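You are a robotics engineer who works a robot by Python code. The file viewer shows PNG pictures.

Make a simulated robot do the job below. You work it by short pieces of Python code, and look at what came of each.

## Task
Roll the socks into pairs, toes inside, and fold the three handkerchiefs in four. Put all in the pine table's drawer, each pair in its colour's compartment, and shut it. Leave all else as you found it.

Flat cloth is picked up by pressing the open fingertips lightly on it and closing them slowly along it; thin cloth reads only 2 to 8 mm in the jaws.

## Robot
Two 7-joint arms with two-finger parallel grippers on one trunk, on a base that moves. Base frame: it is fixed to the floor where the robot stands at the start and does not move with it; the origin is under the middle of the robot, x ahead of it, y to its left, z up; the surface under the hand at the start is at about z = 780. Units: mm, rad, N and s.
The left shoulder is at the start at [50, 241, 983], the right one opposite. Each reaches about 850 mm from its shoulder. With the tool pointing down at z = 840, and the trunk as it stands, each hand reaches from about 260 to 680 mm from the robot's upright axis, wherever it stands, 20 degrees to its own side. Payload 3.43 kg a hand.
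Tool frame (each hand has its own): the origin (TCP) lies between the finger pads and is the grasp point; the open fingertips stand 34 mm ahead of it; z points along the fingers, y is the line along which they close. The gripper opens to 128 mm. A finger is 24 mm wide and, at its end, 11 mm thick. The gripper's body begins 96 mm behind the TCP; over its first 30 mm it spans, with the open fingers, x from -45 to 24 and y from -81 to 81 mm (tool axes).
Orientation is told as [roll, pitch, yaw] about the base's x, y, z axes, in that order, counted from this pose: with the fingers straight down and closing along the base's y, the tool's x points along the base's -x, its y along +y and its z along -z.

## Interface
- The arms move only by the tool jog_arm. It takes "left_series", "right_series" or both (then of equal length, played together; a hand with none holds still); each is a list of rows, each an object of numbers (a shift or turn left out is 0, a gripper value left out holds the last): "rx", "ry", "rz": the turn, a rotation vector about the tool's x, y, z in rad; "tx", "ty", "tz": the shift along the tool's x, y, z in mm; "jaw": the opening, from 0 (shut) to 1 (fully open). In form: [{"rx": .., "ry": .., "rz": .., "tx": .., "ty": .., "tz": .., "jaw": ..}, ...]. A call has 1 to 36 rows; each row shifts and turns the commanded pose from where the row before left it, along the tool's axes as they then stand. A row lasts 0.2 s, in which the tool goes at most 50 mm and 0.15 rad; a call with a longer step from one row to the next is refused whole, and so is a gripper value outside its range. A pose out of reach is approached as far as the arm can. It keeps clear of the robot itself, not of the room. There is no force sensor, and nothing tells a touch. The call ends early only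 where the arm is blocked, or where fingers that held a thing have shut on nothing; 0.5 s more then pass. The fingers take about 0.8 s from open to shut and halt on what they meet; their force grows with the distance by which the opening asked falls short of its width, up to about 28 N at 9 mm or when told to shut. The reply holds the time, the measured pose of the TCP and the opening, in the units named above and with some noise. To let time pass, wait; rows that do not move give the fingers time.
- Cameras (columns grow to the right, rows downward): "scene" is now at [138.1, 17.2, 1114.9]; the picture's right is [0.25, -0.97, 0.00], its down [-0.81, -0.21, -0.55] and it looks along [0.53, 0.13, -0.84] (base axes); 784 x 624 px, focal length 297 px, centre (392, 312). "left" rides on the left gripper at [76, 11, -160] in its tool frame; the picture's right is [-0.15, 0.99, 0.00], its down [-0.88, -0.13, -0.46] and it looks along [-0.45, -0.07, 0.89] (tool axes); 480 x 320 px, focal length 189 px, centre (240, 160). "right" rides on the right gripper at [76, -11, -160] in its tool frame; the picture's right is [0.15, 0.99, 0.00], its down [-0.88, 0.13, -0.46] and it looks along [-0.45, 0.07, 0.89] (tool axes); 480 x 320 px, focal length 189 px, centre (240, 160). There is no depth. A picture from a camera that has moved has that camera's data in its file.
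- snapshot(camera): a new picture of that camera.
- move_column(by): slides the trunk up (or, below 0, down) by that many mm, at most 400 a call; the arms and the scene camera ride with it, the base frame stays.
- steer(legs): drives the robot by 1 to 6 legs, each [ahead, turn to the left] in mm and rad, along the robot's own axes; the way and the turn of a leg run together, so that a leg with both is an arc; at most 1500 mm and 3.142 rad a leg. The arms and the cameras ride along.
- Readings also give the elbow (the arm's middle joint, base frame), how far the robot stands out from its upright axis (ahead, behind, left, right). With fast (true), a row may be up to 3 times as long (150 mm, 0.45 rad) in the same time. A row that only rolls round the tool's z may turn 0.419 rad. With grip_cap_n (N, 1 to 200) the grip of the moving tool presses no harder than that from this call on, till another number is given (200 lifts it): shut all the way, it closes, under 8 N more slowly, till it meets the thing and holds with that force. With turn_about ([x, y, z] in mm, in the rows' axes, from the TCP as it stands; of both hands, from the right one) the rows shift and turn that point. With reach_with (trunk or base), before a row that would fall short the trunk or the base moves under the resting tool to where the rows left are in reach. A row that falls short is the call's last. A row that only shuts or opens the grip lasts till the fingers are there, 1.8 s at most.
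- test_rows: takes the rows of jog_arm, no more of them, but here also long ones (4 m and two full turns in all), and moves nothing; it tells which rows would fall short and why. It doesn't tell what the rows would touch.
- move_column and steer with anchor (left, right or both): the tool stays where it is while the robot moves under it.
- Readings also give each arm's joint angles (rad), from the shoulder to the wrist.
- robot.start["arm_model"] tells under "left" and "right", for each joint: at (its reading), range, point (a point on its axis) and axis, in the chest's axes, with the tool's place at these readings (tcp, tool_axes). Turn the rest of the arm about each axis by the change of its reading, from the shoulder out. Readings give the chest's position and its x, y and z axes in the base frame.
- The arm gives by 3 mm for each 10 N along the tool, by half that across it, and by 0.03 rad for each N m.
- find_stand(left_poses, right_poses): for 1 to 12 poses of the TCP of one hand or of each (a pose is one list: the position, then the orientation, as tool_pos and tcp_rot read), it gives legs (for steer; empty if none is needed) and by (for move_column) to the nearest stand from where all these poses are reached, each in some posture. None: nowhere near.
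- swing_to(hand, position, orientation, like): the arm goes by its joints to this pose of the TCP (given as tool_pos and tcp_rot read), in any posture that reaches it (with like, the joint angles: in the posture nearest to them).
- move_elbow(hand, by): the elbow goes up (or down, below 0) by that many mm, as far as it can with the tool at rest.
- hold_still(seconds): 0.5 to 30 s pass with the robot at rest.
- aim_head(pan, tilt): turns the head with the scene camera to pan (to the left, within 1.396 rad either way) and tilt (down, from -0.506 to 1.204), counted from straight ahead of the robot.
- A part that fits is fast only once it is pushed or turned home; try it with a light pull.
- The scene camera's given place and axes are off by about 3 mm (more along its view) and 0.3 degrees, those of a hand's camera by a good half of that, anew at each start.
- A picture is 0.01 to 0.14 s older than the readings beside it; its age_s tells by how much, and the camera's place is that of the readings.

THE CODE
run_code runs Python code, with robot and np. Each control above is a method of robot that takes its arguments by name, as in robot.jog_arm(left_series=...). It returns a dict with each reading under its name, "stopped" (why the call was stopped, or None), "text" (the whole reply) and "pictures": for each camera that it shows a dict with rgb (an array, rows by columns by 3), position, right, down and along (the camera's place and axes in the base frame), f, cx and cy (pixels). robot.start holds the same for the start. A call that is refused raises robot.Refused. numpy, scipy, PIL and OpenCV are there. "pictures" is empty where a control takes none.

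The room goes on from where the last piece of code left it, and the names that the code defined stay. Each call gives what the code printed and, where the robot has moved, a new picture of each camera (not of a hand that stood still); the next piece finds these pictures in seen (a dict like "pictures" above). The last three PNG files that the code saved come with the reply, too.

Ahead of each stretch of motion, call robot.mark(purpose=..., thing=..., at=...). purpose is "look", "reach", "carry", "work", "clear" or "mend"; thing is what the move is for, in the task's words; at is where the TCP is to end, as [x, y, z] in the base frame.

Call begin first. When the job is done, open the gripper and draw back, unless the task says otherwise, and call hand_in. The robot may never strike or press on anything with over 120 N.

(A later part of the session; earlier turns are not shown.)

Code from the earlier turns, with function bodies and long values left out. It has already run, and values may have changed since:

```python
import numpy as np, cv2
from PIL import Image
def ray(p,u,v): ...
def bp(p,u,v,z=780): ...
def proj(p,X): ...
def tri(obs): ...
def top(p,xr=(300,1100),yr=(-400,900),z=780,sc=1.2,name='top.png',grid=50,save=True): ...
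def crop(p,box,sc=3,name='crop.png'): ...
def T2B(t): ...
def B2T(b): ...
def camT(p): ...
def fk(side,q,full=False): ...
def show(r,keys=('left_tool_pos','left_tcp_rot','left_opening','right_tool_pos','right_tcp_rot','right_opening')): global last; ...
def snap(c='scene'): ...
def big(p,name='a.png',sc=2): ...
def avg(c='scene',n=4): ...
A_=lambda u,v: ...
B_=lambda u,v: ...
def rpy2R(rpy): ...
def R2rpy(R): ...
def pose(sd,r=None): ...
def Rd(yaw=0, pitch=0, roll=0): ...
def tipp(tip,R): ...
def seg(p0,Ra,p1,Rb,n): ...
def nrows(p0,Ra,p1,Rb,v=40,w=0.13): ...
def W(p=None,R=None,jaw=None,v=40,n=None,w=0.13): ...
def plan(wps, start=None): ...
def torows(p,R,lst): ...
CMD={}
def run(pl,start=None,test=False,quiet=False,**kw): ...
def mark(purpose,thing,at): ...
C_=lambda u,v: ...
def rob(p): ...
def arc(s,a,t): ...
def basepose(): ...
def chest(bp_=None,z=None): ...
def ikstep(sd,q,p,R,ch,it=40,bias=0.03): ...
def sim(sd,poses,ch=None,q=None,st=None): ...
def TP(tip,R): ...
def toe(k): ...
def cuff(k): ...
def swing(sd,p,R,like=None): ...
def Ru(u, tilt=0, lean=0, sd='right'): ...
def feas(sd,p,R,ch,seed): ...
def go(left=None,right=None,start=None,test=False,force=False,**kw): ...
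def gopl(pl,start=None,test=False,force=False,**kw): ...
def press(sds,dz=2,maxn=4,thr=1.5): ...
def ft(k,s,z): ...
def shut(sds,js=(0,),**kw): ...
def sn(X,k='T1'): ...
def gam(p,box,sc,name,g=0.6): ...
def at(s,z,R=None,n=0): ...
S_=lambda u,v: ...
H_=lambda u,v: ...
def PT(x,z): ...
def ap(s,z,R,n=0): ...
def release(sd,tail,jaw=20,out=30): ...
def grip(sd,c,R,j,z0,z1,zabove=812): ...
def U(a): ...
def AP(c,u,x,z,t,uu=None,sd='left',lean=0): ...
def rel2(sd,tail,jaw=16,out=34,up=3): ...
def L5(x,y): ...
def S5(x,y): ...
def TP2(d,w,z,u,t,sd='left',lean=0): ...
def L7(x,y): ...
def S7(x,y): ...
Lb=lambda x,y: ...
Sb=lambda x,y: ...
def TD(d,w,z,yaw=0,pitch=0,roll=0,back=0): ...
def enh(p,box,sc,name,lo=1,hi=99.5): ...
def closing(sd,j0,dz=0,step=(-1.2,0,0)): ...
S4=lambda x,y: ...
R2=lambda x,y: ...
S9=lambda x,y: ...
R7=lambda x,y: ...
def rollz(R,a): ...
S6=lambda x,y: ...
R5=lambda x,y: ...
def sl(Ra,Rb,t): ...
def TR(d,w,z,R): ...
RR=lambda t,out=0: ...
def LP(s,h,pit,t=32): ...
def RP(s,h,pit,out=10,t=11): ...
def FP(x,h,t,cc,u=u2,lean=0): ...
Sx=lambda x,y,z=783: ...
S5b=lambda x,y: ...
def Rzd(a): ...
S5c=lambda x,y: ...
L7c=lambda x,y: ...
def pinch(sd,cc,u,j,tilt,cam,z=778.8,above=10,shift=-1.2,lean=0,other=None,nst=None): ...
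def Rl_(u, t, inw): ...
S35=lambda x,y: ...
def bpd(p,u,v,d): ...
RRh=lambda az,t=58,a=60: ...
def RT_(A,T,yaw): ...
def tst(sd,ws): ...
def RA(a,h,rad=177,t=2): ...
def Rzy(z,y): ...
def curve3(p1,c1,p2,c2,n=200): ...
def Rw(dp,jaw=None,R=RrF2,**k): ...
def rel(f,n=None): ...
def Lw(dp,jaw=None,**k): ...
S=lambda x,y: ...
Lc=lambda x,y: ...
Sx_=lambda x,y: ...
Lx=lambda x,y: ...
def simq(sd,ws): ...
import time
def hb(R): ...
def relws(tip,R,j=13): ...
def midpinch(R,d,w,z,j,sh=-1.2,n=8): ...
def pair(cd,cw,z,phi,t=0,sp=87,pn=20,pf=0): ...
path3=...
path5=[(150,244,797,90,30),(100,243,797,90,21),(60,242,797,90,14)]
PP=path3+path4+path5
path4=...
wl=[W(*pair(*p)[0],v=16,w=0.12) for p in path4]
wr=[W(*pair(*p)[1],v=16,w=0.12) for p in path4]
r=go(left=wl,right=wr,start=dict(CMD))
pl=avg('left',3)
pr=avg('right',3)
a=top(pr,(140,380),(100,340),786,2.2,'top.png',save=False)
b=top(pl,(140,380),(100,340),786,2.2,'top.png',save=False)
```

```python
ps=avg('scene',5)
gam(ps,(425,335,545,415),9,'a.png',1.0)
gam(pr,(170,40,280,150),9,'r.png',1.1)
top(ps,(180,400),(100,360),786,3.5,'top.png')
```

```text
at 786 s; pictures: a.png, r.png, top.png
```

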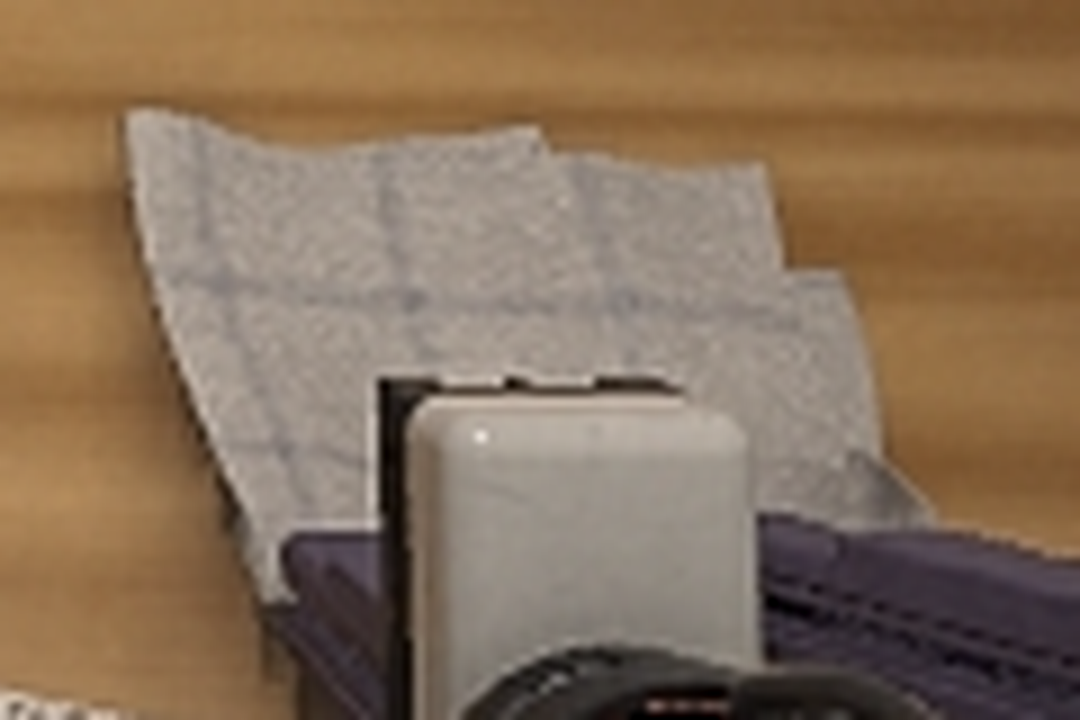

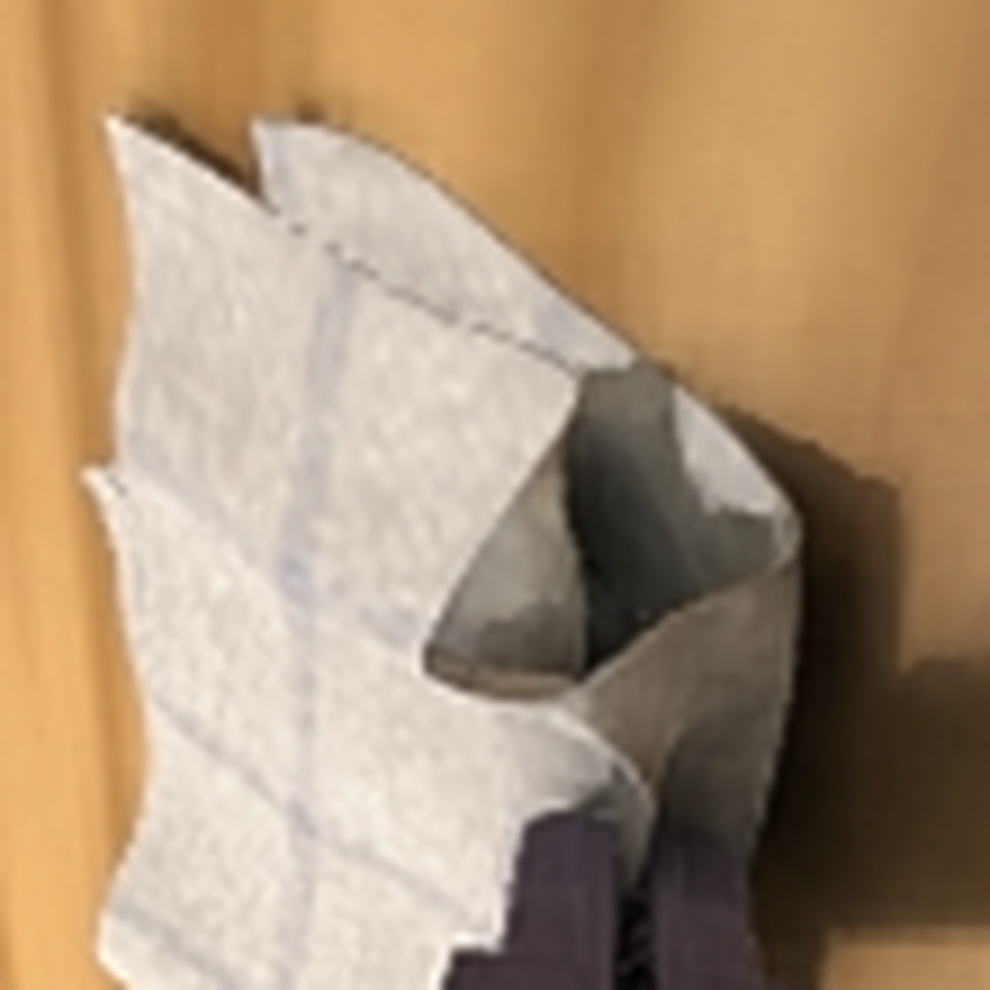

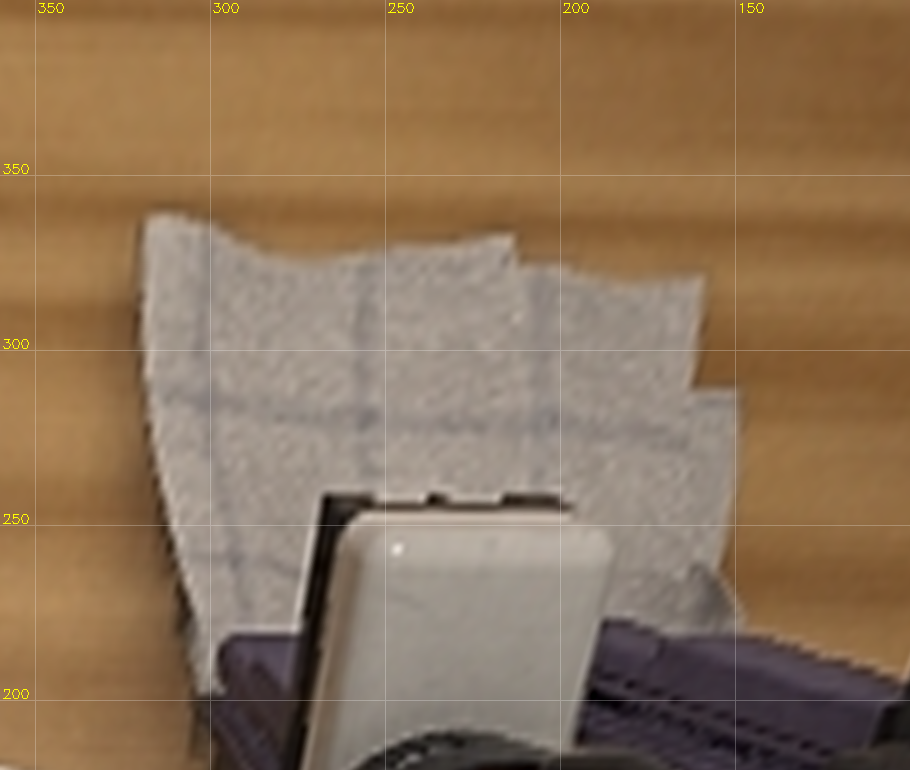

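```python
path5=[(150,244,798,90,31),(105,243,797,90,22),(70,242,797,90,16)]
wl=[W(*pair(*p)[0],v=20,w=0.12) for p in path5]; wr=[W(*pair(*p)[1],v=20,w=0.12) for p in path5]
mark('carry','white handkerchief',[61,285,830])
r=go(left=wl,right=wr,start=dict(CMD))
pr=avg('right',3); big(pr,'a.png',2)
rl=[((68,242,799,90,16),18),((66,242,802,90,15),30),((63,242,806,90,14),40),((59,242,812,90,13),40),((55,242,825,90,11),40),((58,242,865,90,8),40)]
wl=[W(*pair(*p)[0],jaw=j,v=20,n=1) for p,j in rl]; wr=[W(*pair(*p)[1],jaw=j,v=20,n=1) for p,j in rl]
mark('clear','white handkerchief',[53,285,899])
r=go(left=wl,right=wr,start=dict(CMD))
pl=avg('left',3); pr=avg('right',3)
big(pl,'l.png',2); big(pr,'r.png',2)
```

```text
8 rows: every row is in reach
left err [-1.1 -0.5  0.5] 0.007
right err [ 2.2  0.6 -2.1] 0.008
t 787.7 stopped: None
  left T [ 59.6 285.  830.2] rot [0.283, -0.005, -1.831] open 3.1 q [ 0.93 -0.24 -1.57  1.66  0.67 -1.82  0.2 ] elb [  55.  577. 1011.]
  right T [ 63.4 187.5 829.6] rot [-0.302, -0.333, 1.422] open 2.2 q [ 1.5   1.49 -2.19  2.43  0.92 -0.71 -0.51] elb [-145. -120. 1175.]
  base T [-237.3  428.6] hd -0.002 chest [-232.9  428.7 1188.8]
8 rows: every row is in reach
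left err [-1.3  0.  -0.3] 0.005
right err [ 1.9 -1.  -2.1] 0.009
t 789.8 stopped: None
  left T [ 52.  285.5 898.4] rot [0.143, -0.003, -1.827] open 40.0 q [ 1.26 -0.24 -1.55  1.68  1.15 -1.74  0.32] elb [ 100.  573. 1099.]
  right T [ 55.5 185.8 898.5] rot [-0.157, -0.346, 1.372] open 40.3 q [ 1.7   1.56 -2.02  2.49  1.41 -1.01 -0.69] elb [-163. -123. 1182.]
  base T [-237.3  428.6] hd -0.002 chest [-233.   428.6 1187.9]
at 790 s; pictures: scene, right, left, a.png, l.png, r.png
```

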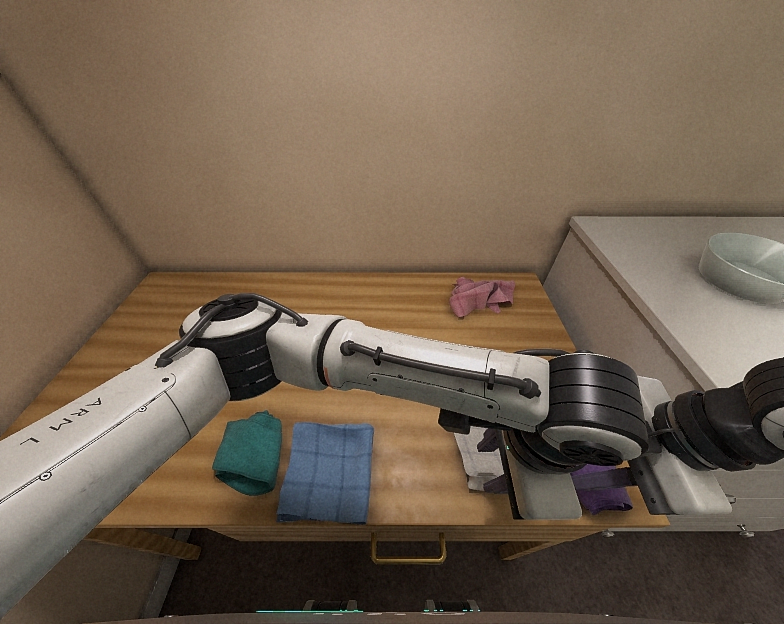

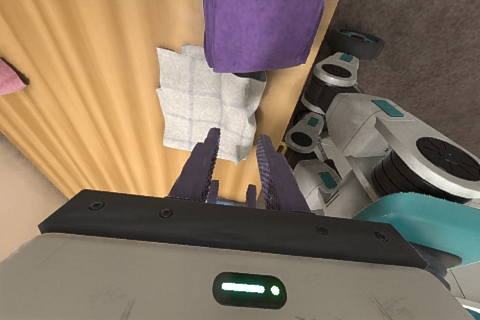

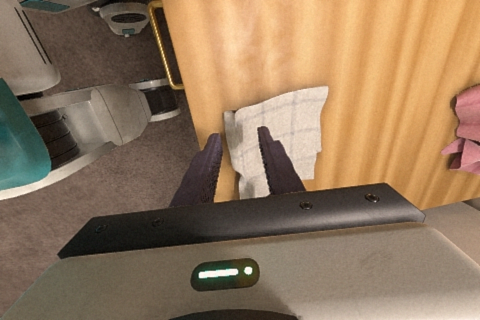

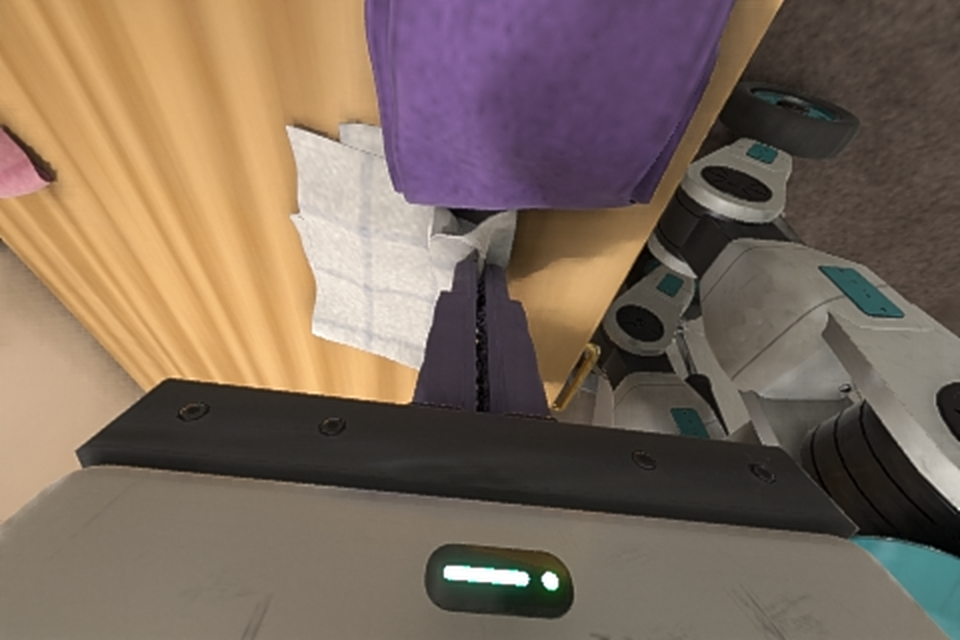

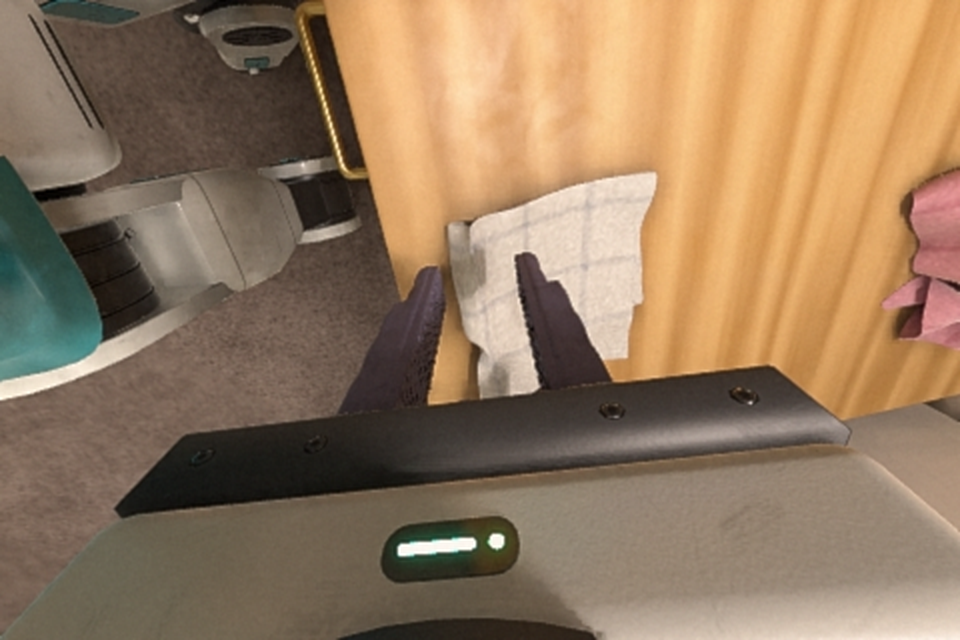

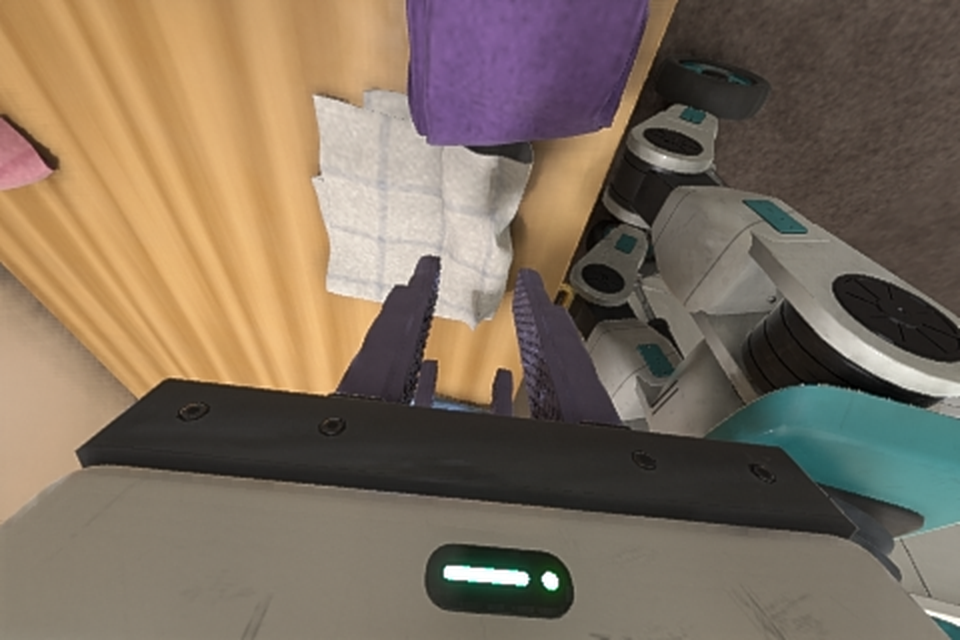

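```python
ps=avg('scene',6)
gam(ps,(438,268,528,326),11,'a.png',0.8)
top(ps,(400,640),(40,310),790,3.5,'top.png')
pl=avg('left',3)
a=top(pl,(0,240),(100,340),786,2.2,'b.png',save=False); b=top(avg('right',3),(0,240),(100,340),786,2.2,'b.png',save=False)
Image.fromarray(np.hstack([a,b])).save('b.png')
```

```text
at 790 s; pictures: a.png, top.png, b.png
```

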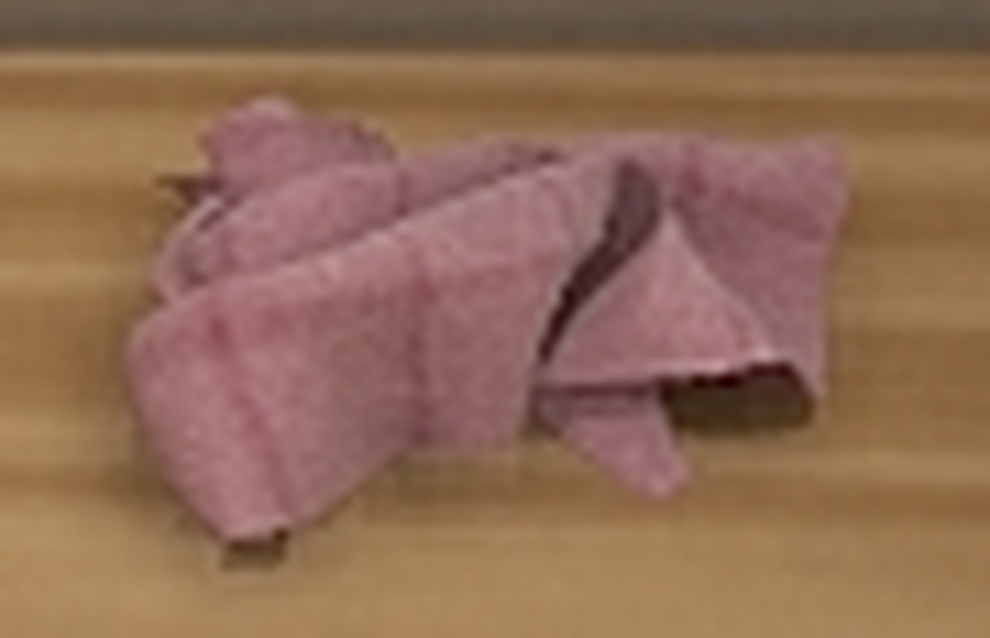

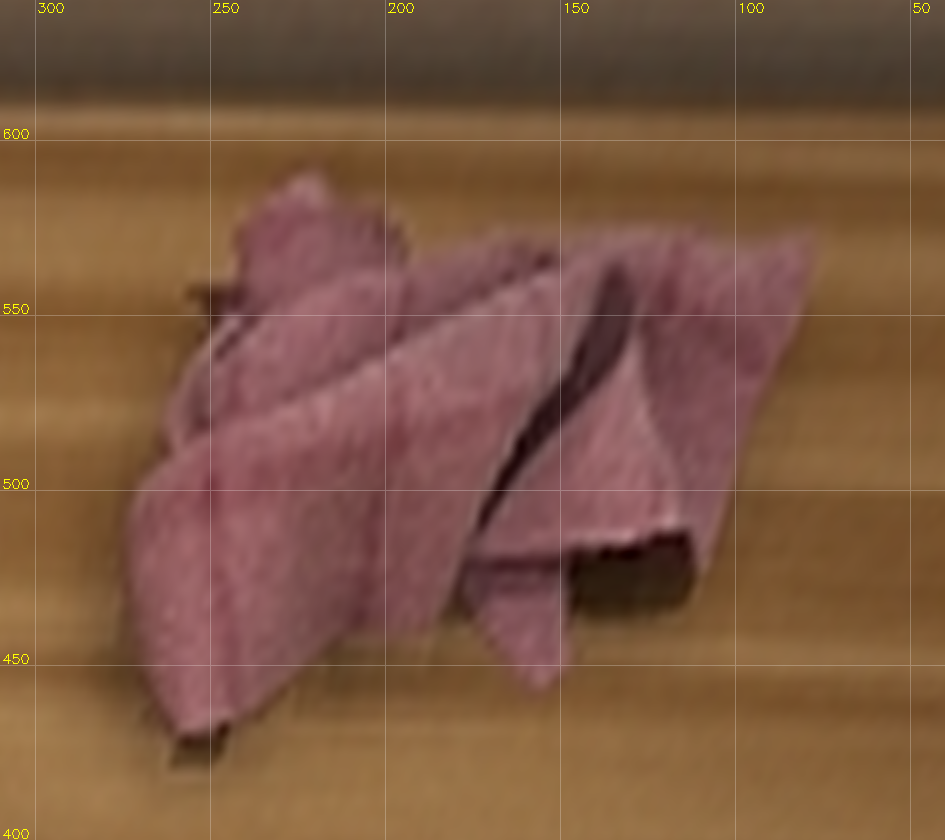

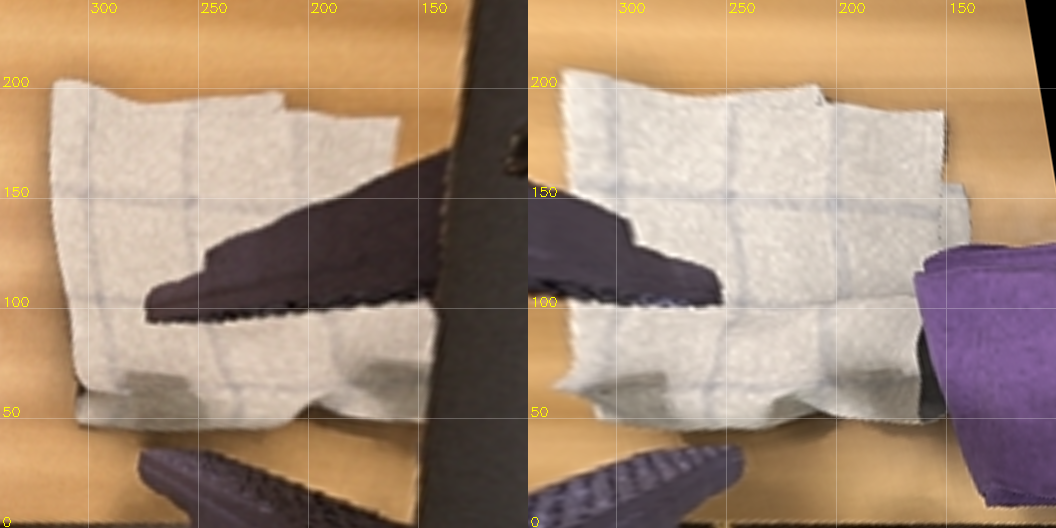

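```python
Rl0=CMD['left'][1]; Rr0=CMD['right'][1]
RLw=RT_(-40,80,-40); RRp=Rd(0,32,0)
wl=[W(*TR(85,350,900,sl(Rl0,RLw,0.2)),jaw=30,v=40),W(*TR(140,470,930,sl(Rl0,RLw,0.6)),jaw=30,v=40),W(*TR(175,550,935,RLw),jaw=30,v=40)]
wr=[W(*TR(150,185,890,sl(Rr0,RRp,0.25)),jaw=40,v=40),W(*TR(300,168,885,sl(Rr0,RRp,0.7)),jaw=40,v=40),W(*TR(425,158,855,RRp),jaw=40,v=40)]
r=go(left=wl,right=wr,start=dict(CMD),test=True); print(r['text'])
for k in (1,2,3): print(simq('left',wl[:k]).round(2),simq('right',wr[:k]).round(2))
```

```text
15 rows: left hand would fall short: row 9, 10, 11, 12, 13, 14, 15 (row 9: joint 4 at its end (1 is at the shoulder); short by 24.0 mm and 0.105 rad; another posture of the arm reaches the last pose; with reach_with the robot looks for a place from which the rows are in reach)
left hand would fall short: row 9, 10, 11, 12, 13, 14, 15 (row 9: joint 4 at its end (1 is at the shoulder); short by 24.0 mm and 0.105 rad; another posture of the arm reaches the last pose; with reach_with the robot looks for a place from which the rows are in reach)
[ 1.27  0.14 -1.48  2.14  1.02 -1.64  0.5 ] [ 1.72  1.45 -1.94  2.32  1.43 -0.96 -0.32]
[ 0.97  1.02 -1.4   2.51  0.49 -0.98  0.58] [ 1.62  1.13 -1.87  1.98  1.16 -0.89  0.52]
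[ 0.01  1.3  -0.89  2.39 -1.17 -0.41  1.97] [ 1.5   0.77 -1.8   1.48  1.09 -0.9   0.93]
at 790 s; pictures: scene
```

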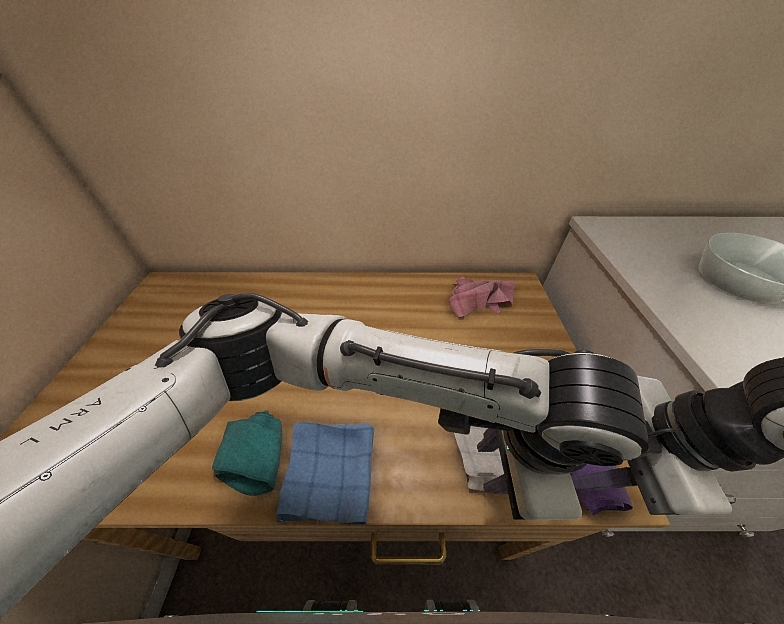

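```python
wl=[W(*TR(140,335,900,sl(Rl0,RLw,0.15)),jaw=30,v=40),W(*TR(235,440,920,sl(Rl0,RLw,0.55)),jaw=30,v=40),W(*TR(240,550,935,RLw),jaw=30,v=40)]
r=go(left=wl,right=wr,start=dict(CMD),test=True); print(r['text'])
for k in (1,2,3): print(simq('left',wl[:k]).round(2))
if 'short' not in r['text']:
    mark('reach','pink handkerchief',[407,158,884])
    r=go(left=wl,right=wr,start=dict(CMD))
    pr=avg('right',4); big(pr,'r.png',2)
    top(pr,(400,640),(40,310),790,3.5,'top.png')
```

```text
16 rows: every row is in reach
every row is in reach
[ 1.32  0.09 -1.45  1.89  1.1  -1.6   0.28]
[ 1.04  0.78 -1.3   2.21  0.77 -0.99  0.31]
[-0.05  1.05 -0.56  2.23 -0.24 -0.16  1.05]
16 rows: every row is in reach
left err [-0.8  0.1 -0.1] 0.004
right err [ 2.   1.5 -0.9] 0.01
t 793.6 stopped: None
  left T [213.5 571.6 940.8] rot [0.012, -1.398, -0.969] open 29.9 q [-0.08  1.03 -0.52  2.23 -0.11 -0.16  0.91] elb [-177.  931. 1018.]
  right T [409.  159.5 882.9] rot [0.005, -0.567, -0.255] open 40.3 q [ 1.52  0.76 -1.82  1.47  1.09 -0.88  0.94] elb [  52.  -14. 1169.]
  base T [-237.3  428.6] hd -0.002 chest [-233.   428.5 1187.1]
at 794 s; pictures: scene, right, left, r.png, top.png
```

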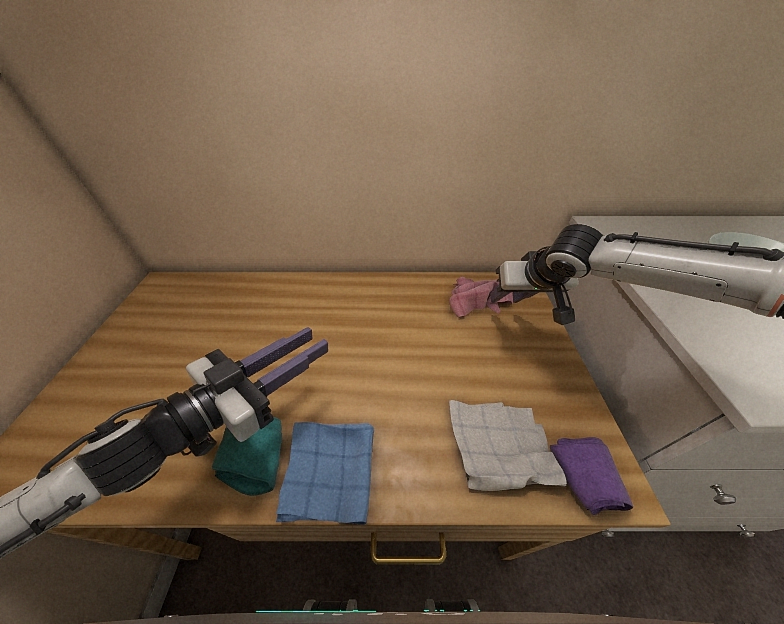

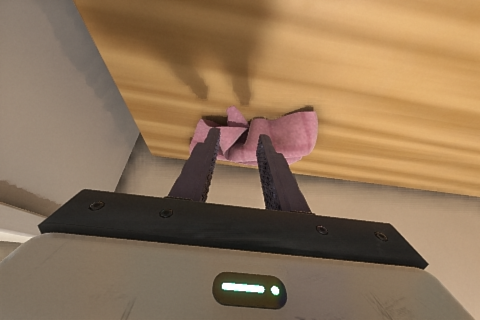

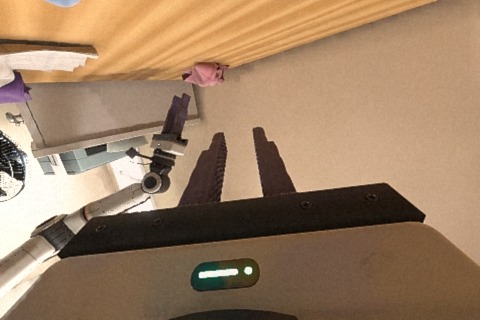

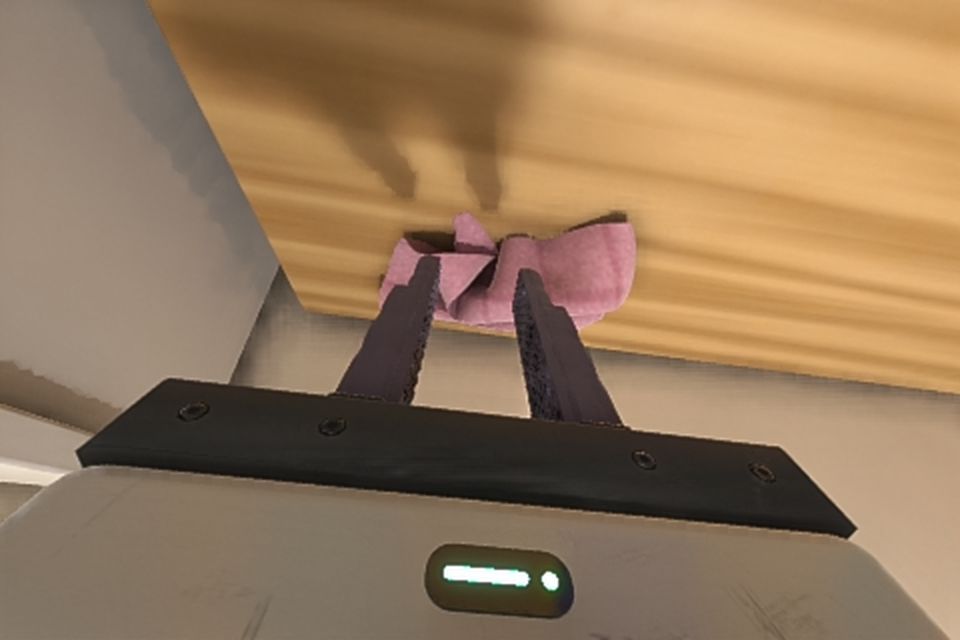

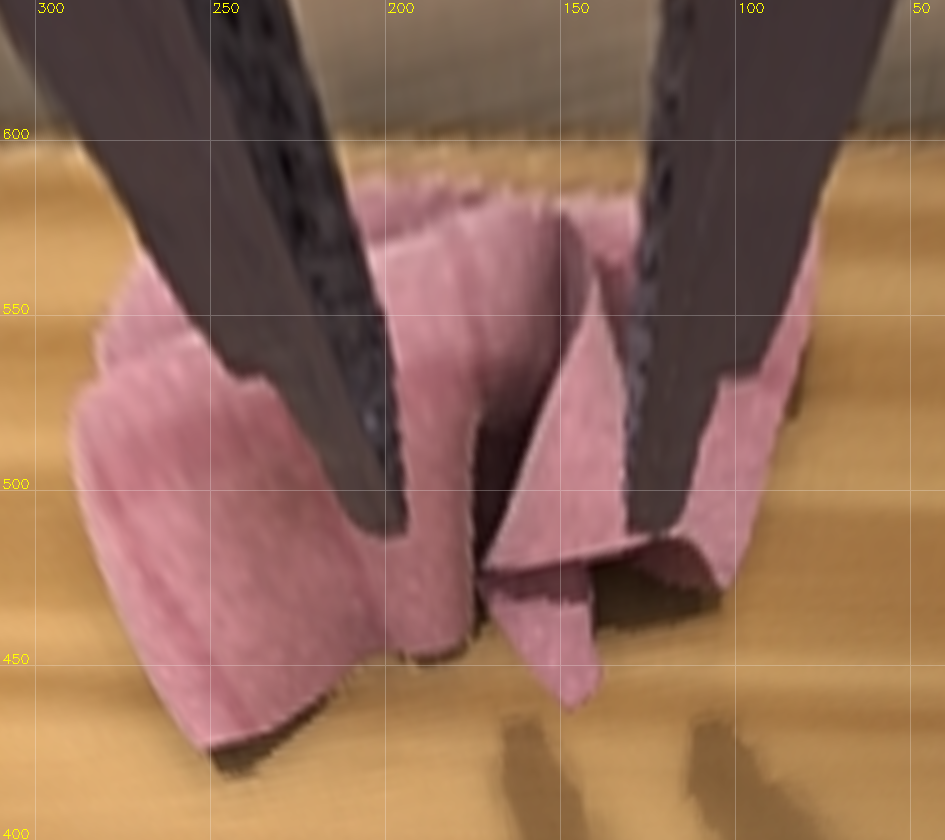

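```python
pr=avg('right',6); ps=avg('scene',5)
rot=dict(pr); 
im=Image.fromarray(pr['rgb']).crop((190,95,270,165)).resize((80*12,70*12),Image.BICUBIC).rotate(180); im.save('r.png')
gam(ps,(480,295,515,320),28,'a.png',0.9)
top(ps,(-10,240),(30,340),790,3,'top.png')
```

```text
at 794 s; pictures: r.png, a.png, top.png
```

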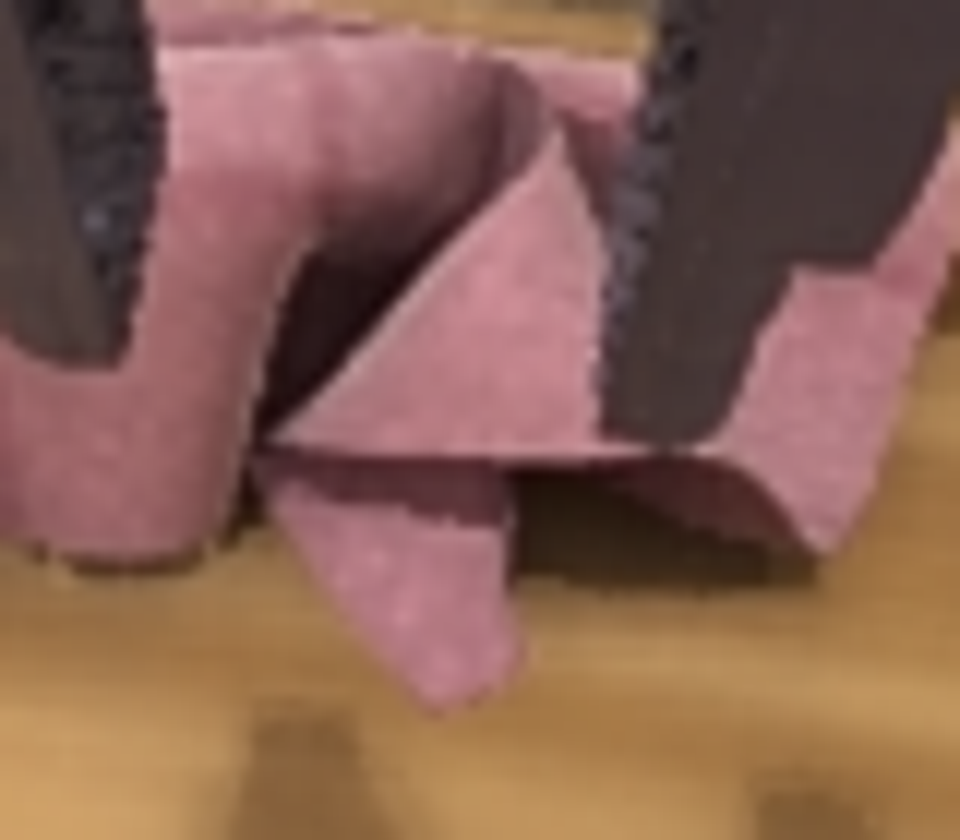

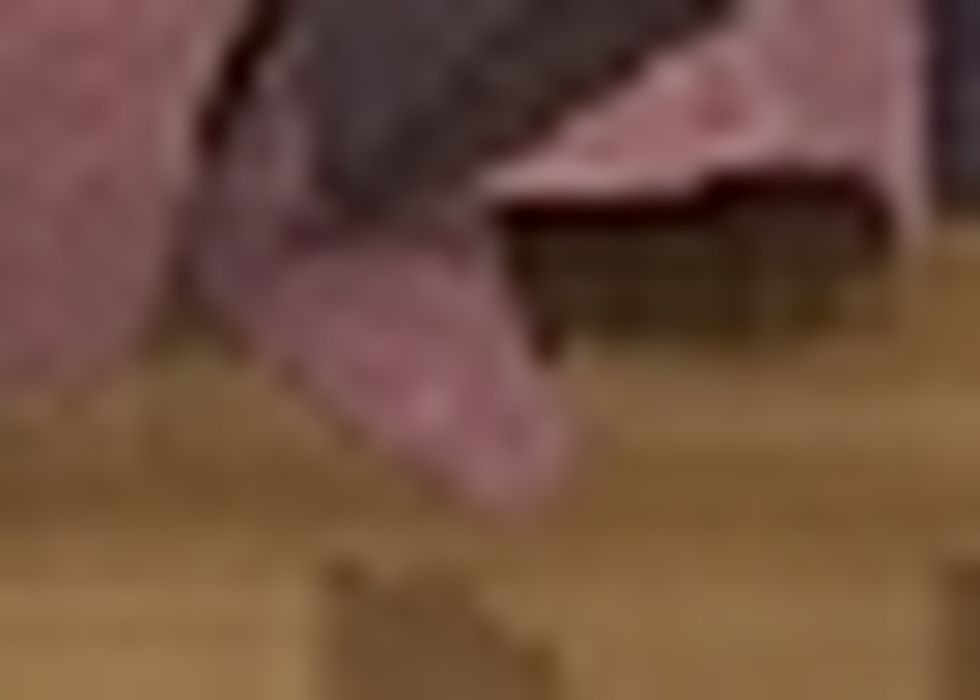

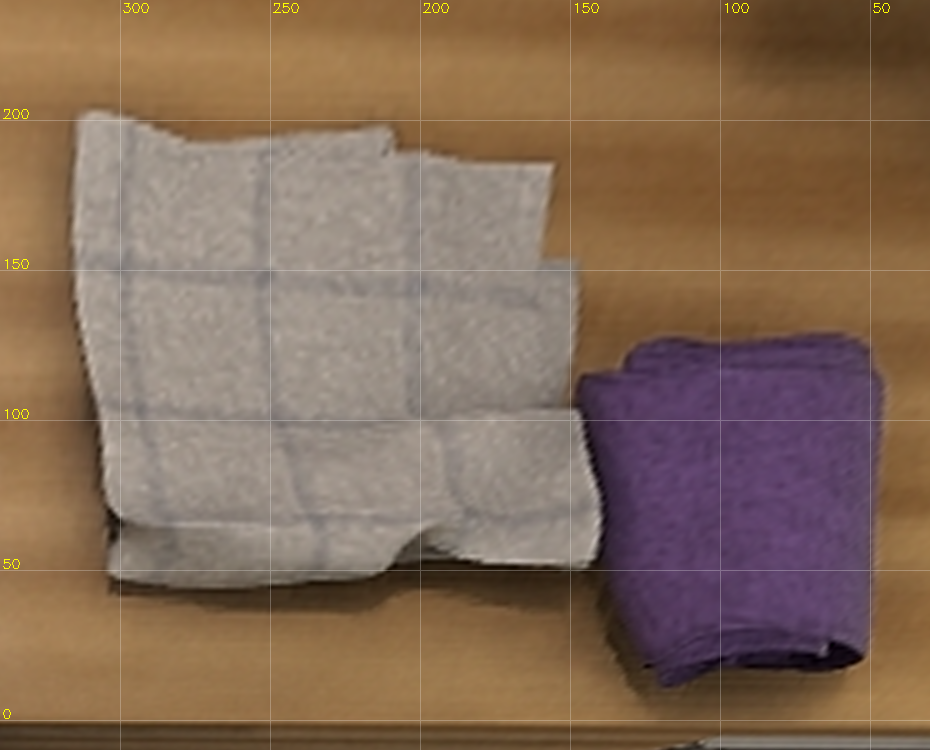

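```python
def rr(x,y): return (270-x/12-0.5,165-y/12-0.5)
def ss(x,y): return (480+x/28-0.5,295+y/28-0.5)
for a,b in [((440,712),(505,520)),((525,650),(580,445)),((258,470),(195,265)),((505,530),(500,260)),((825,553),(915,255))]:
    print(tri([(pr,*rr(*a)),(ps,*ss(*b))]), bp(pr,*rr(*a),783).round(1), bp(ps,*ss(*b),783).round(1))
```

```text
(array([459.39540968, 146.70710296, 768.92775766]), [array([-0.1,  1. ]), array([0. , 0.6])]) [444.  146.7 783. ] [447.9 153.2 783. ]
(array([470.10137709, 137.03600046, 769.39964382]), [array([-0. ,  0.4]), array([0. , 0.2])]) [455.6 137.7 783. ] [457.5 143.8 783. ]
(array([482.03387858, 173.91296966, 781.9563232 ]), [array([-0.1,  0.3]), array([-0. ,  0.2])]) [480.2 173.8 783. ] [481.6 174.2 783. ]
(array([489.44601297, 140.99668992, 773.21032107]), [array([-0.3,  1.2]), array([-0.1,  0.7])]) [475.7 141.5 783. ] [482.2 145.1 783. ]
(array([495.4222428 ,  98.07792849, 769.96288662]), [array([-0.1,  0.3]), array([-0. ,  0.2])]) [480.  101.3 783. ] [482.6 105.4 783. ]
at 794 s; pictures: none, as the robot has not moved
```

```python
RRp=Rd(-4,42,0)
wr=[W(*TR(535,98,838,RRp),jaw=36,v=30)]
mark('reach','pink handkerchief',[512,100,863])
r=go(right=wr,start=dict(CMD))
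pr=avg('right',6)
im=Image.fromarray(pr['rgb']).crop((190,70,330,170)).resize((140*7,100*7),Image.BICUBIC).rotate(180); im.save('r.png')
top(pr,(440,630),(30,220),784,4.5,'top.png',grid=10 if False else 50)
```

```text
5 rows: every row is in reach
right err [2.7 1.6 0.1] 0.01
t 795.0 stopped: None
  left T [213.7 571.6 940.9] rot [0.016, -1.398, -0.97] open 29.9 q [-0.08  1.03 -0.52  2.23 -0.11 -0.16  0.9 ] elb [-178.  930. 1018.]
  right T [515.  101.2 863.4] rot [0.009, -0.733, -0.325] open 36.4 q [ 1.39  0.57 -1.77  0.9   1.17 -0.6   0.7 ] elb [  82.   36. 1134.]
  base T [-237.3  428.6] hd -0.002 chest [-232.9  428.7 1187.8]
at 795 s; pictures: scene, right, r.png, top.png
```

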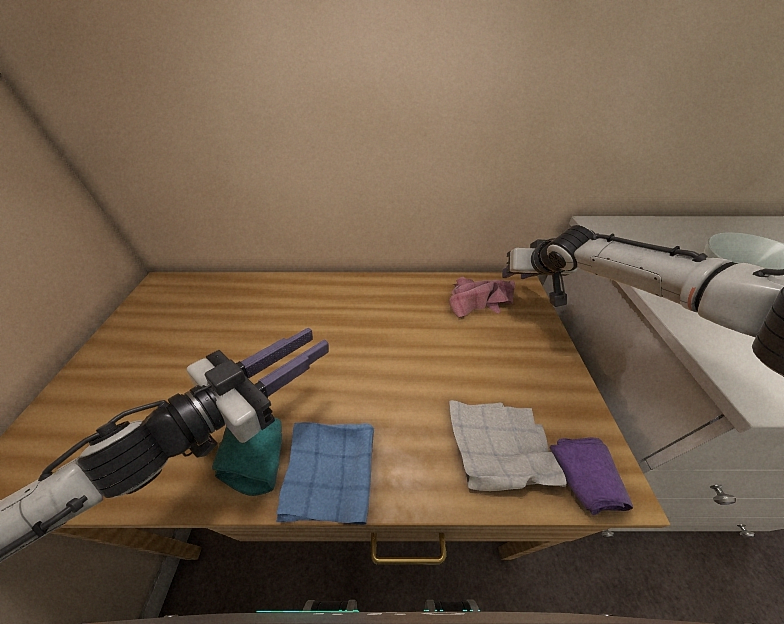

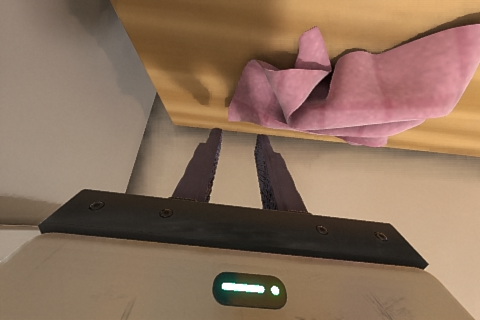

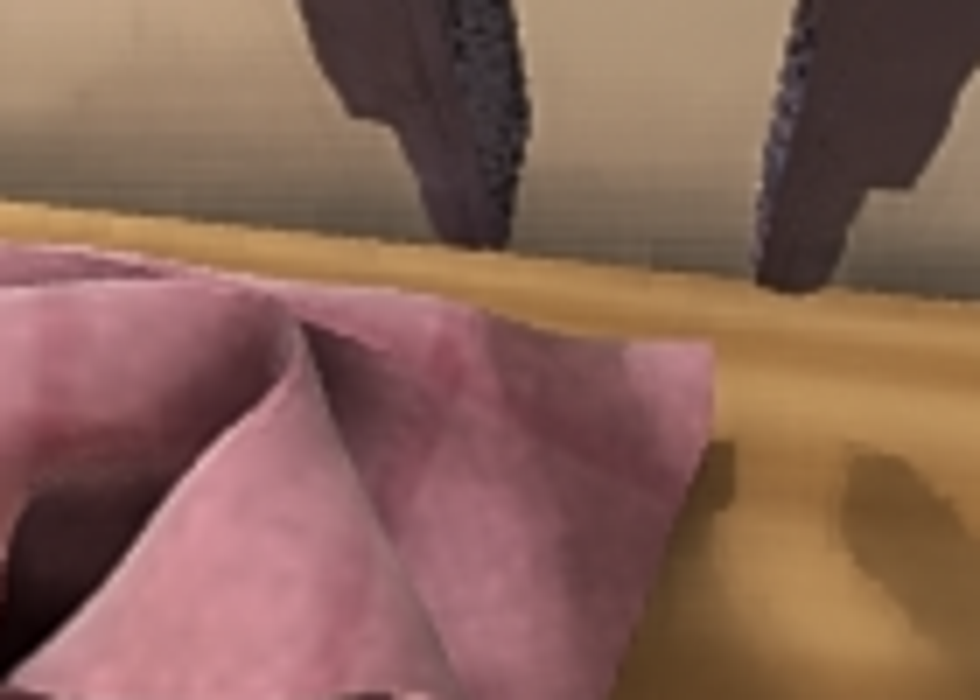

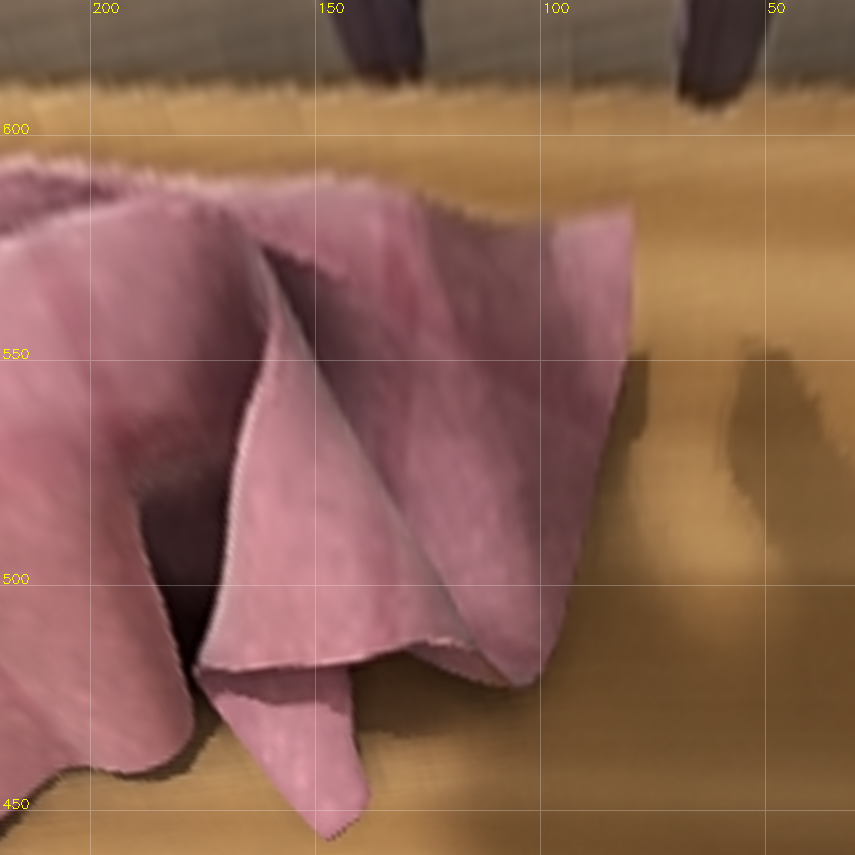

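```python
RRp=Rd(-8,44,0); u=U(82)
cc=np.array([546,94.0]); z=786.6; j=40
P=lambda x,zz: TR(*(cc+u*x),zz,RRp)
js=list(np.linspace(j,0,6)[1:])+[0,0]
ws=[W(*P(0,818),jaw=j,v=14),W(*P(0,795),v=10),W(*P(0,z),v=5)]+[W(*P(-1.2*(i+1),z-0.2),jaw=jj,n=1) for i,jj in enumerate(js)]
mark('reach','pink handkerchief',[522,90,811])
r=go(right=ws[:3],start=dict(CMD))
pr=avg('right',3)
im=Image.fromarray(pr['rgb']).crop((170,70,330,190)).resize((160*6,120*6),Image.BICUBIC).rotate(180); im.save('r.png')
ps=avg('scene',3); gam(ps,(470,255,550,320),11,'a.png',0.8)
```

```text
7 rows: every row is in reach
right err [3.6 2.  3.4] 0.012
t 796.8 stopped: None
  left T [213.1 571.7 941.3] rot [0.019, -1.4, -0.974] open 29.9 q [-0.08  1.03 -0.52  2.23 -0.11 -0.16  0.9 ] elb [-178.  930. 1018.]
  right T [526.2  99.3 814.5] rot [0.01, -0.775, -0.396] open 40.1 q [ 1.27  0.44 -1.76  0.68  1.08 -0.49  0.79] elb [  90.   72. 1100.]
  base T [-237.3  428.6] hd -0.002 chest [-233.8  428.9 1188. ]
at 797 s; pictures: scene, right, r.png, a.png
```

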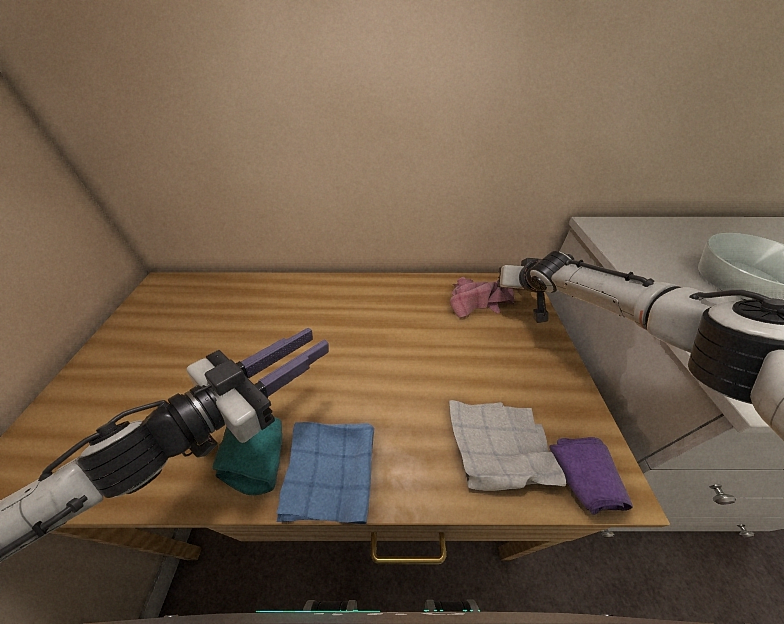

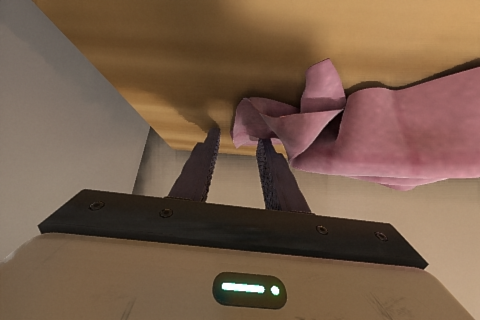

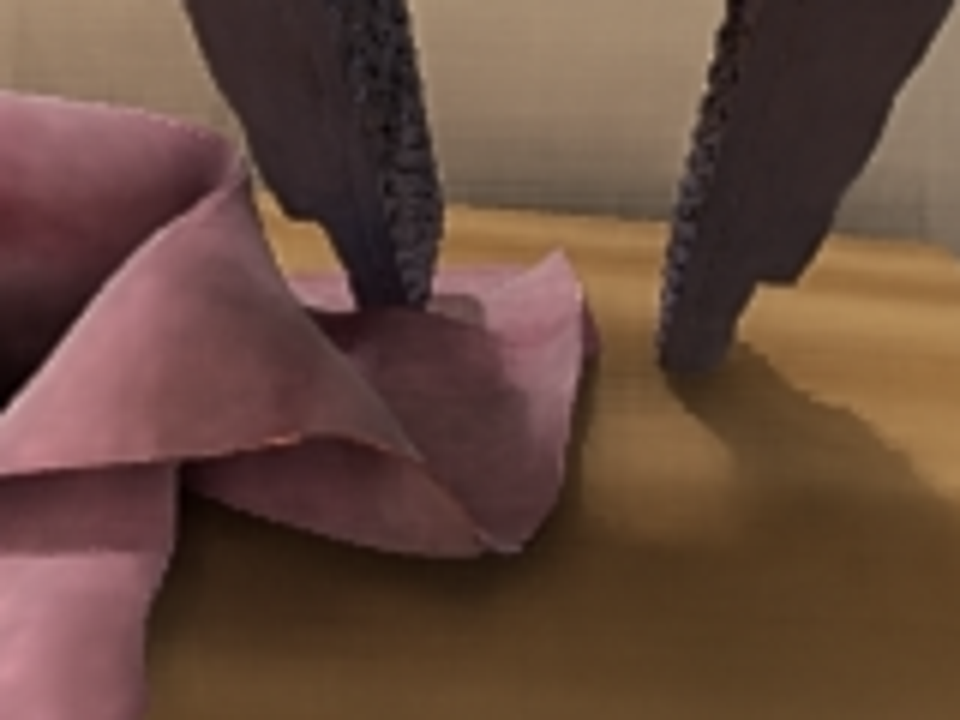

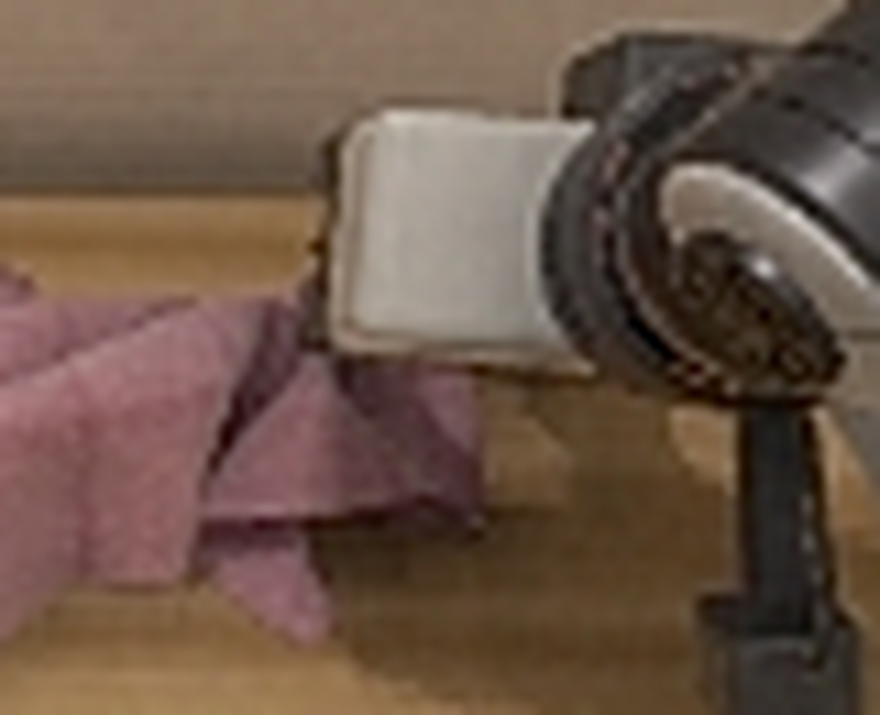

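```python
ws=[W(*P(1.2*(i+1),z+0.3),jaw=jj,n=1) for i,jj in enumerate(js)]
mark('work','pink handkerchief',[522,105,811])
r=go(right=ws,start=dict(CMD))
if r['right_opening']>1.2:
    ws=[W(*P(9,800),v=8),W(*TR(535,108,845,RRp),v=16)]
    r=go(right=ws,start=dict(CMD))
pr=avg('right',3); big(pr,'r.png',2)
ps=avg('scene',3); gam(ps,(440,235,550,325),9,'a.png',0.8)
```

```text
7 rows: every row is in reach
right err [4.3 0.5 3.4] 0.013
t 798.5 stopped: None
  left T [213.1 571.6 941.2] rot [0.018, -1.398, -0.972] open 29.9 q [-0.09  1.03 -0.52  2.23 -0.11 -0.16  0.9 ] elb [-178.  930. 1018.]
  right T [528.1 106.1 814.8] rot [0.005, -0.78, -0.4] open 1.9 q [ 1.29  0.42 -1.82  0.68  1.07 -0.48  0.85] elb [  94.   78. 1103.]
  base T [-237.3  428.6] hd -0.002 chest [-233.7  428.8 1188.5]
5 rows: every row is in reach
right err [2.2 0.9 0. ] 0.007
t 800.1 stopped: None
  left T [213.7 571.6 940.9] rot [0.016, -1.398, -0.97] open 29.9 q [-0.09  1.03 -0.52  2.23 -0.11 -0.16  0.9 ] elb [-178.  930. 1018.]
  right T [513.9 112.2 869.5] rot [0.007, -0.773, -0.4] open 1.9 q [ 1.4   0.56 -1.8   0.98  0.97 -0.64  0.98] elb [  84.   38. 1138.]
  base T [-237.3  428.6] hd -0.002 chest [-232.9  428.7 1188.5]
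at 800 s; pictures: scene, right, r.png, a.png
```

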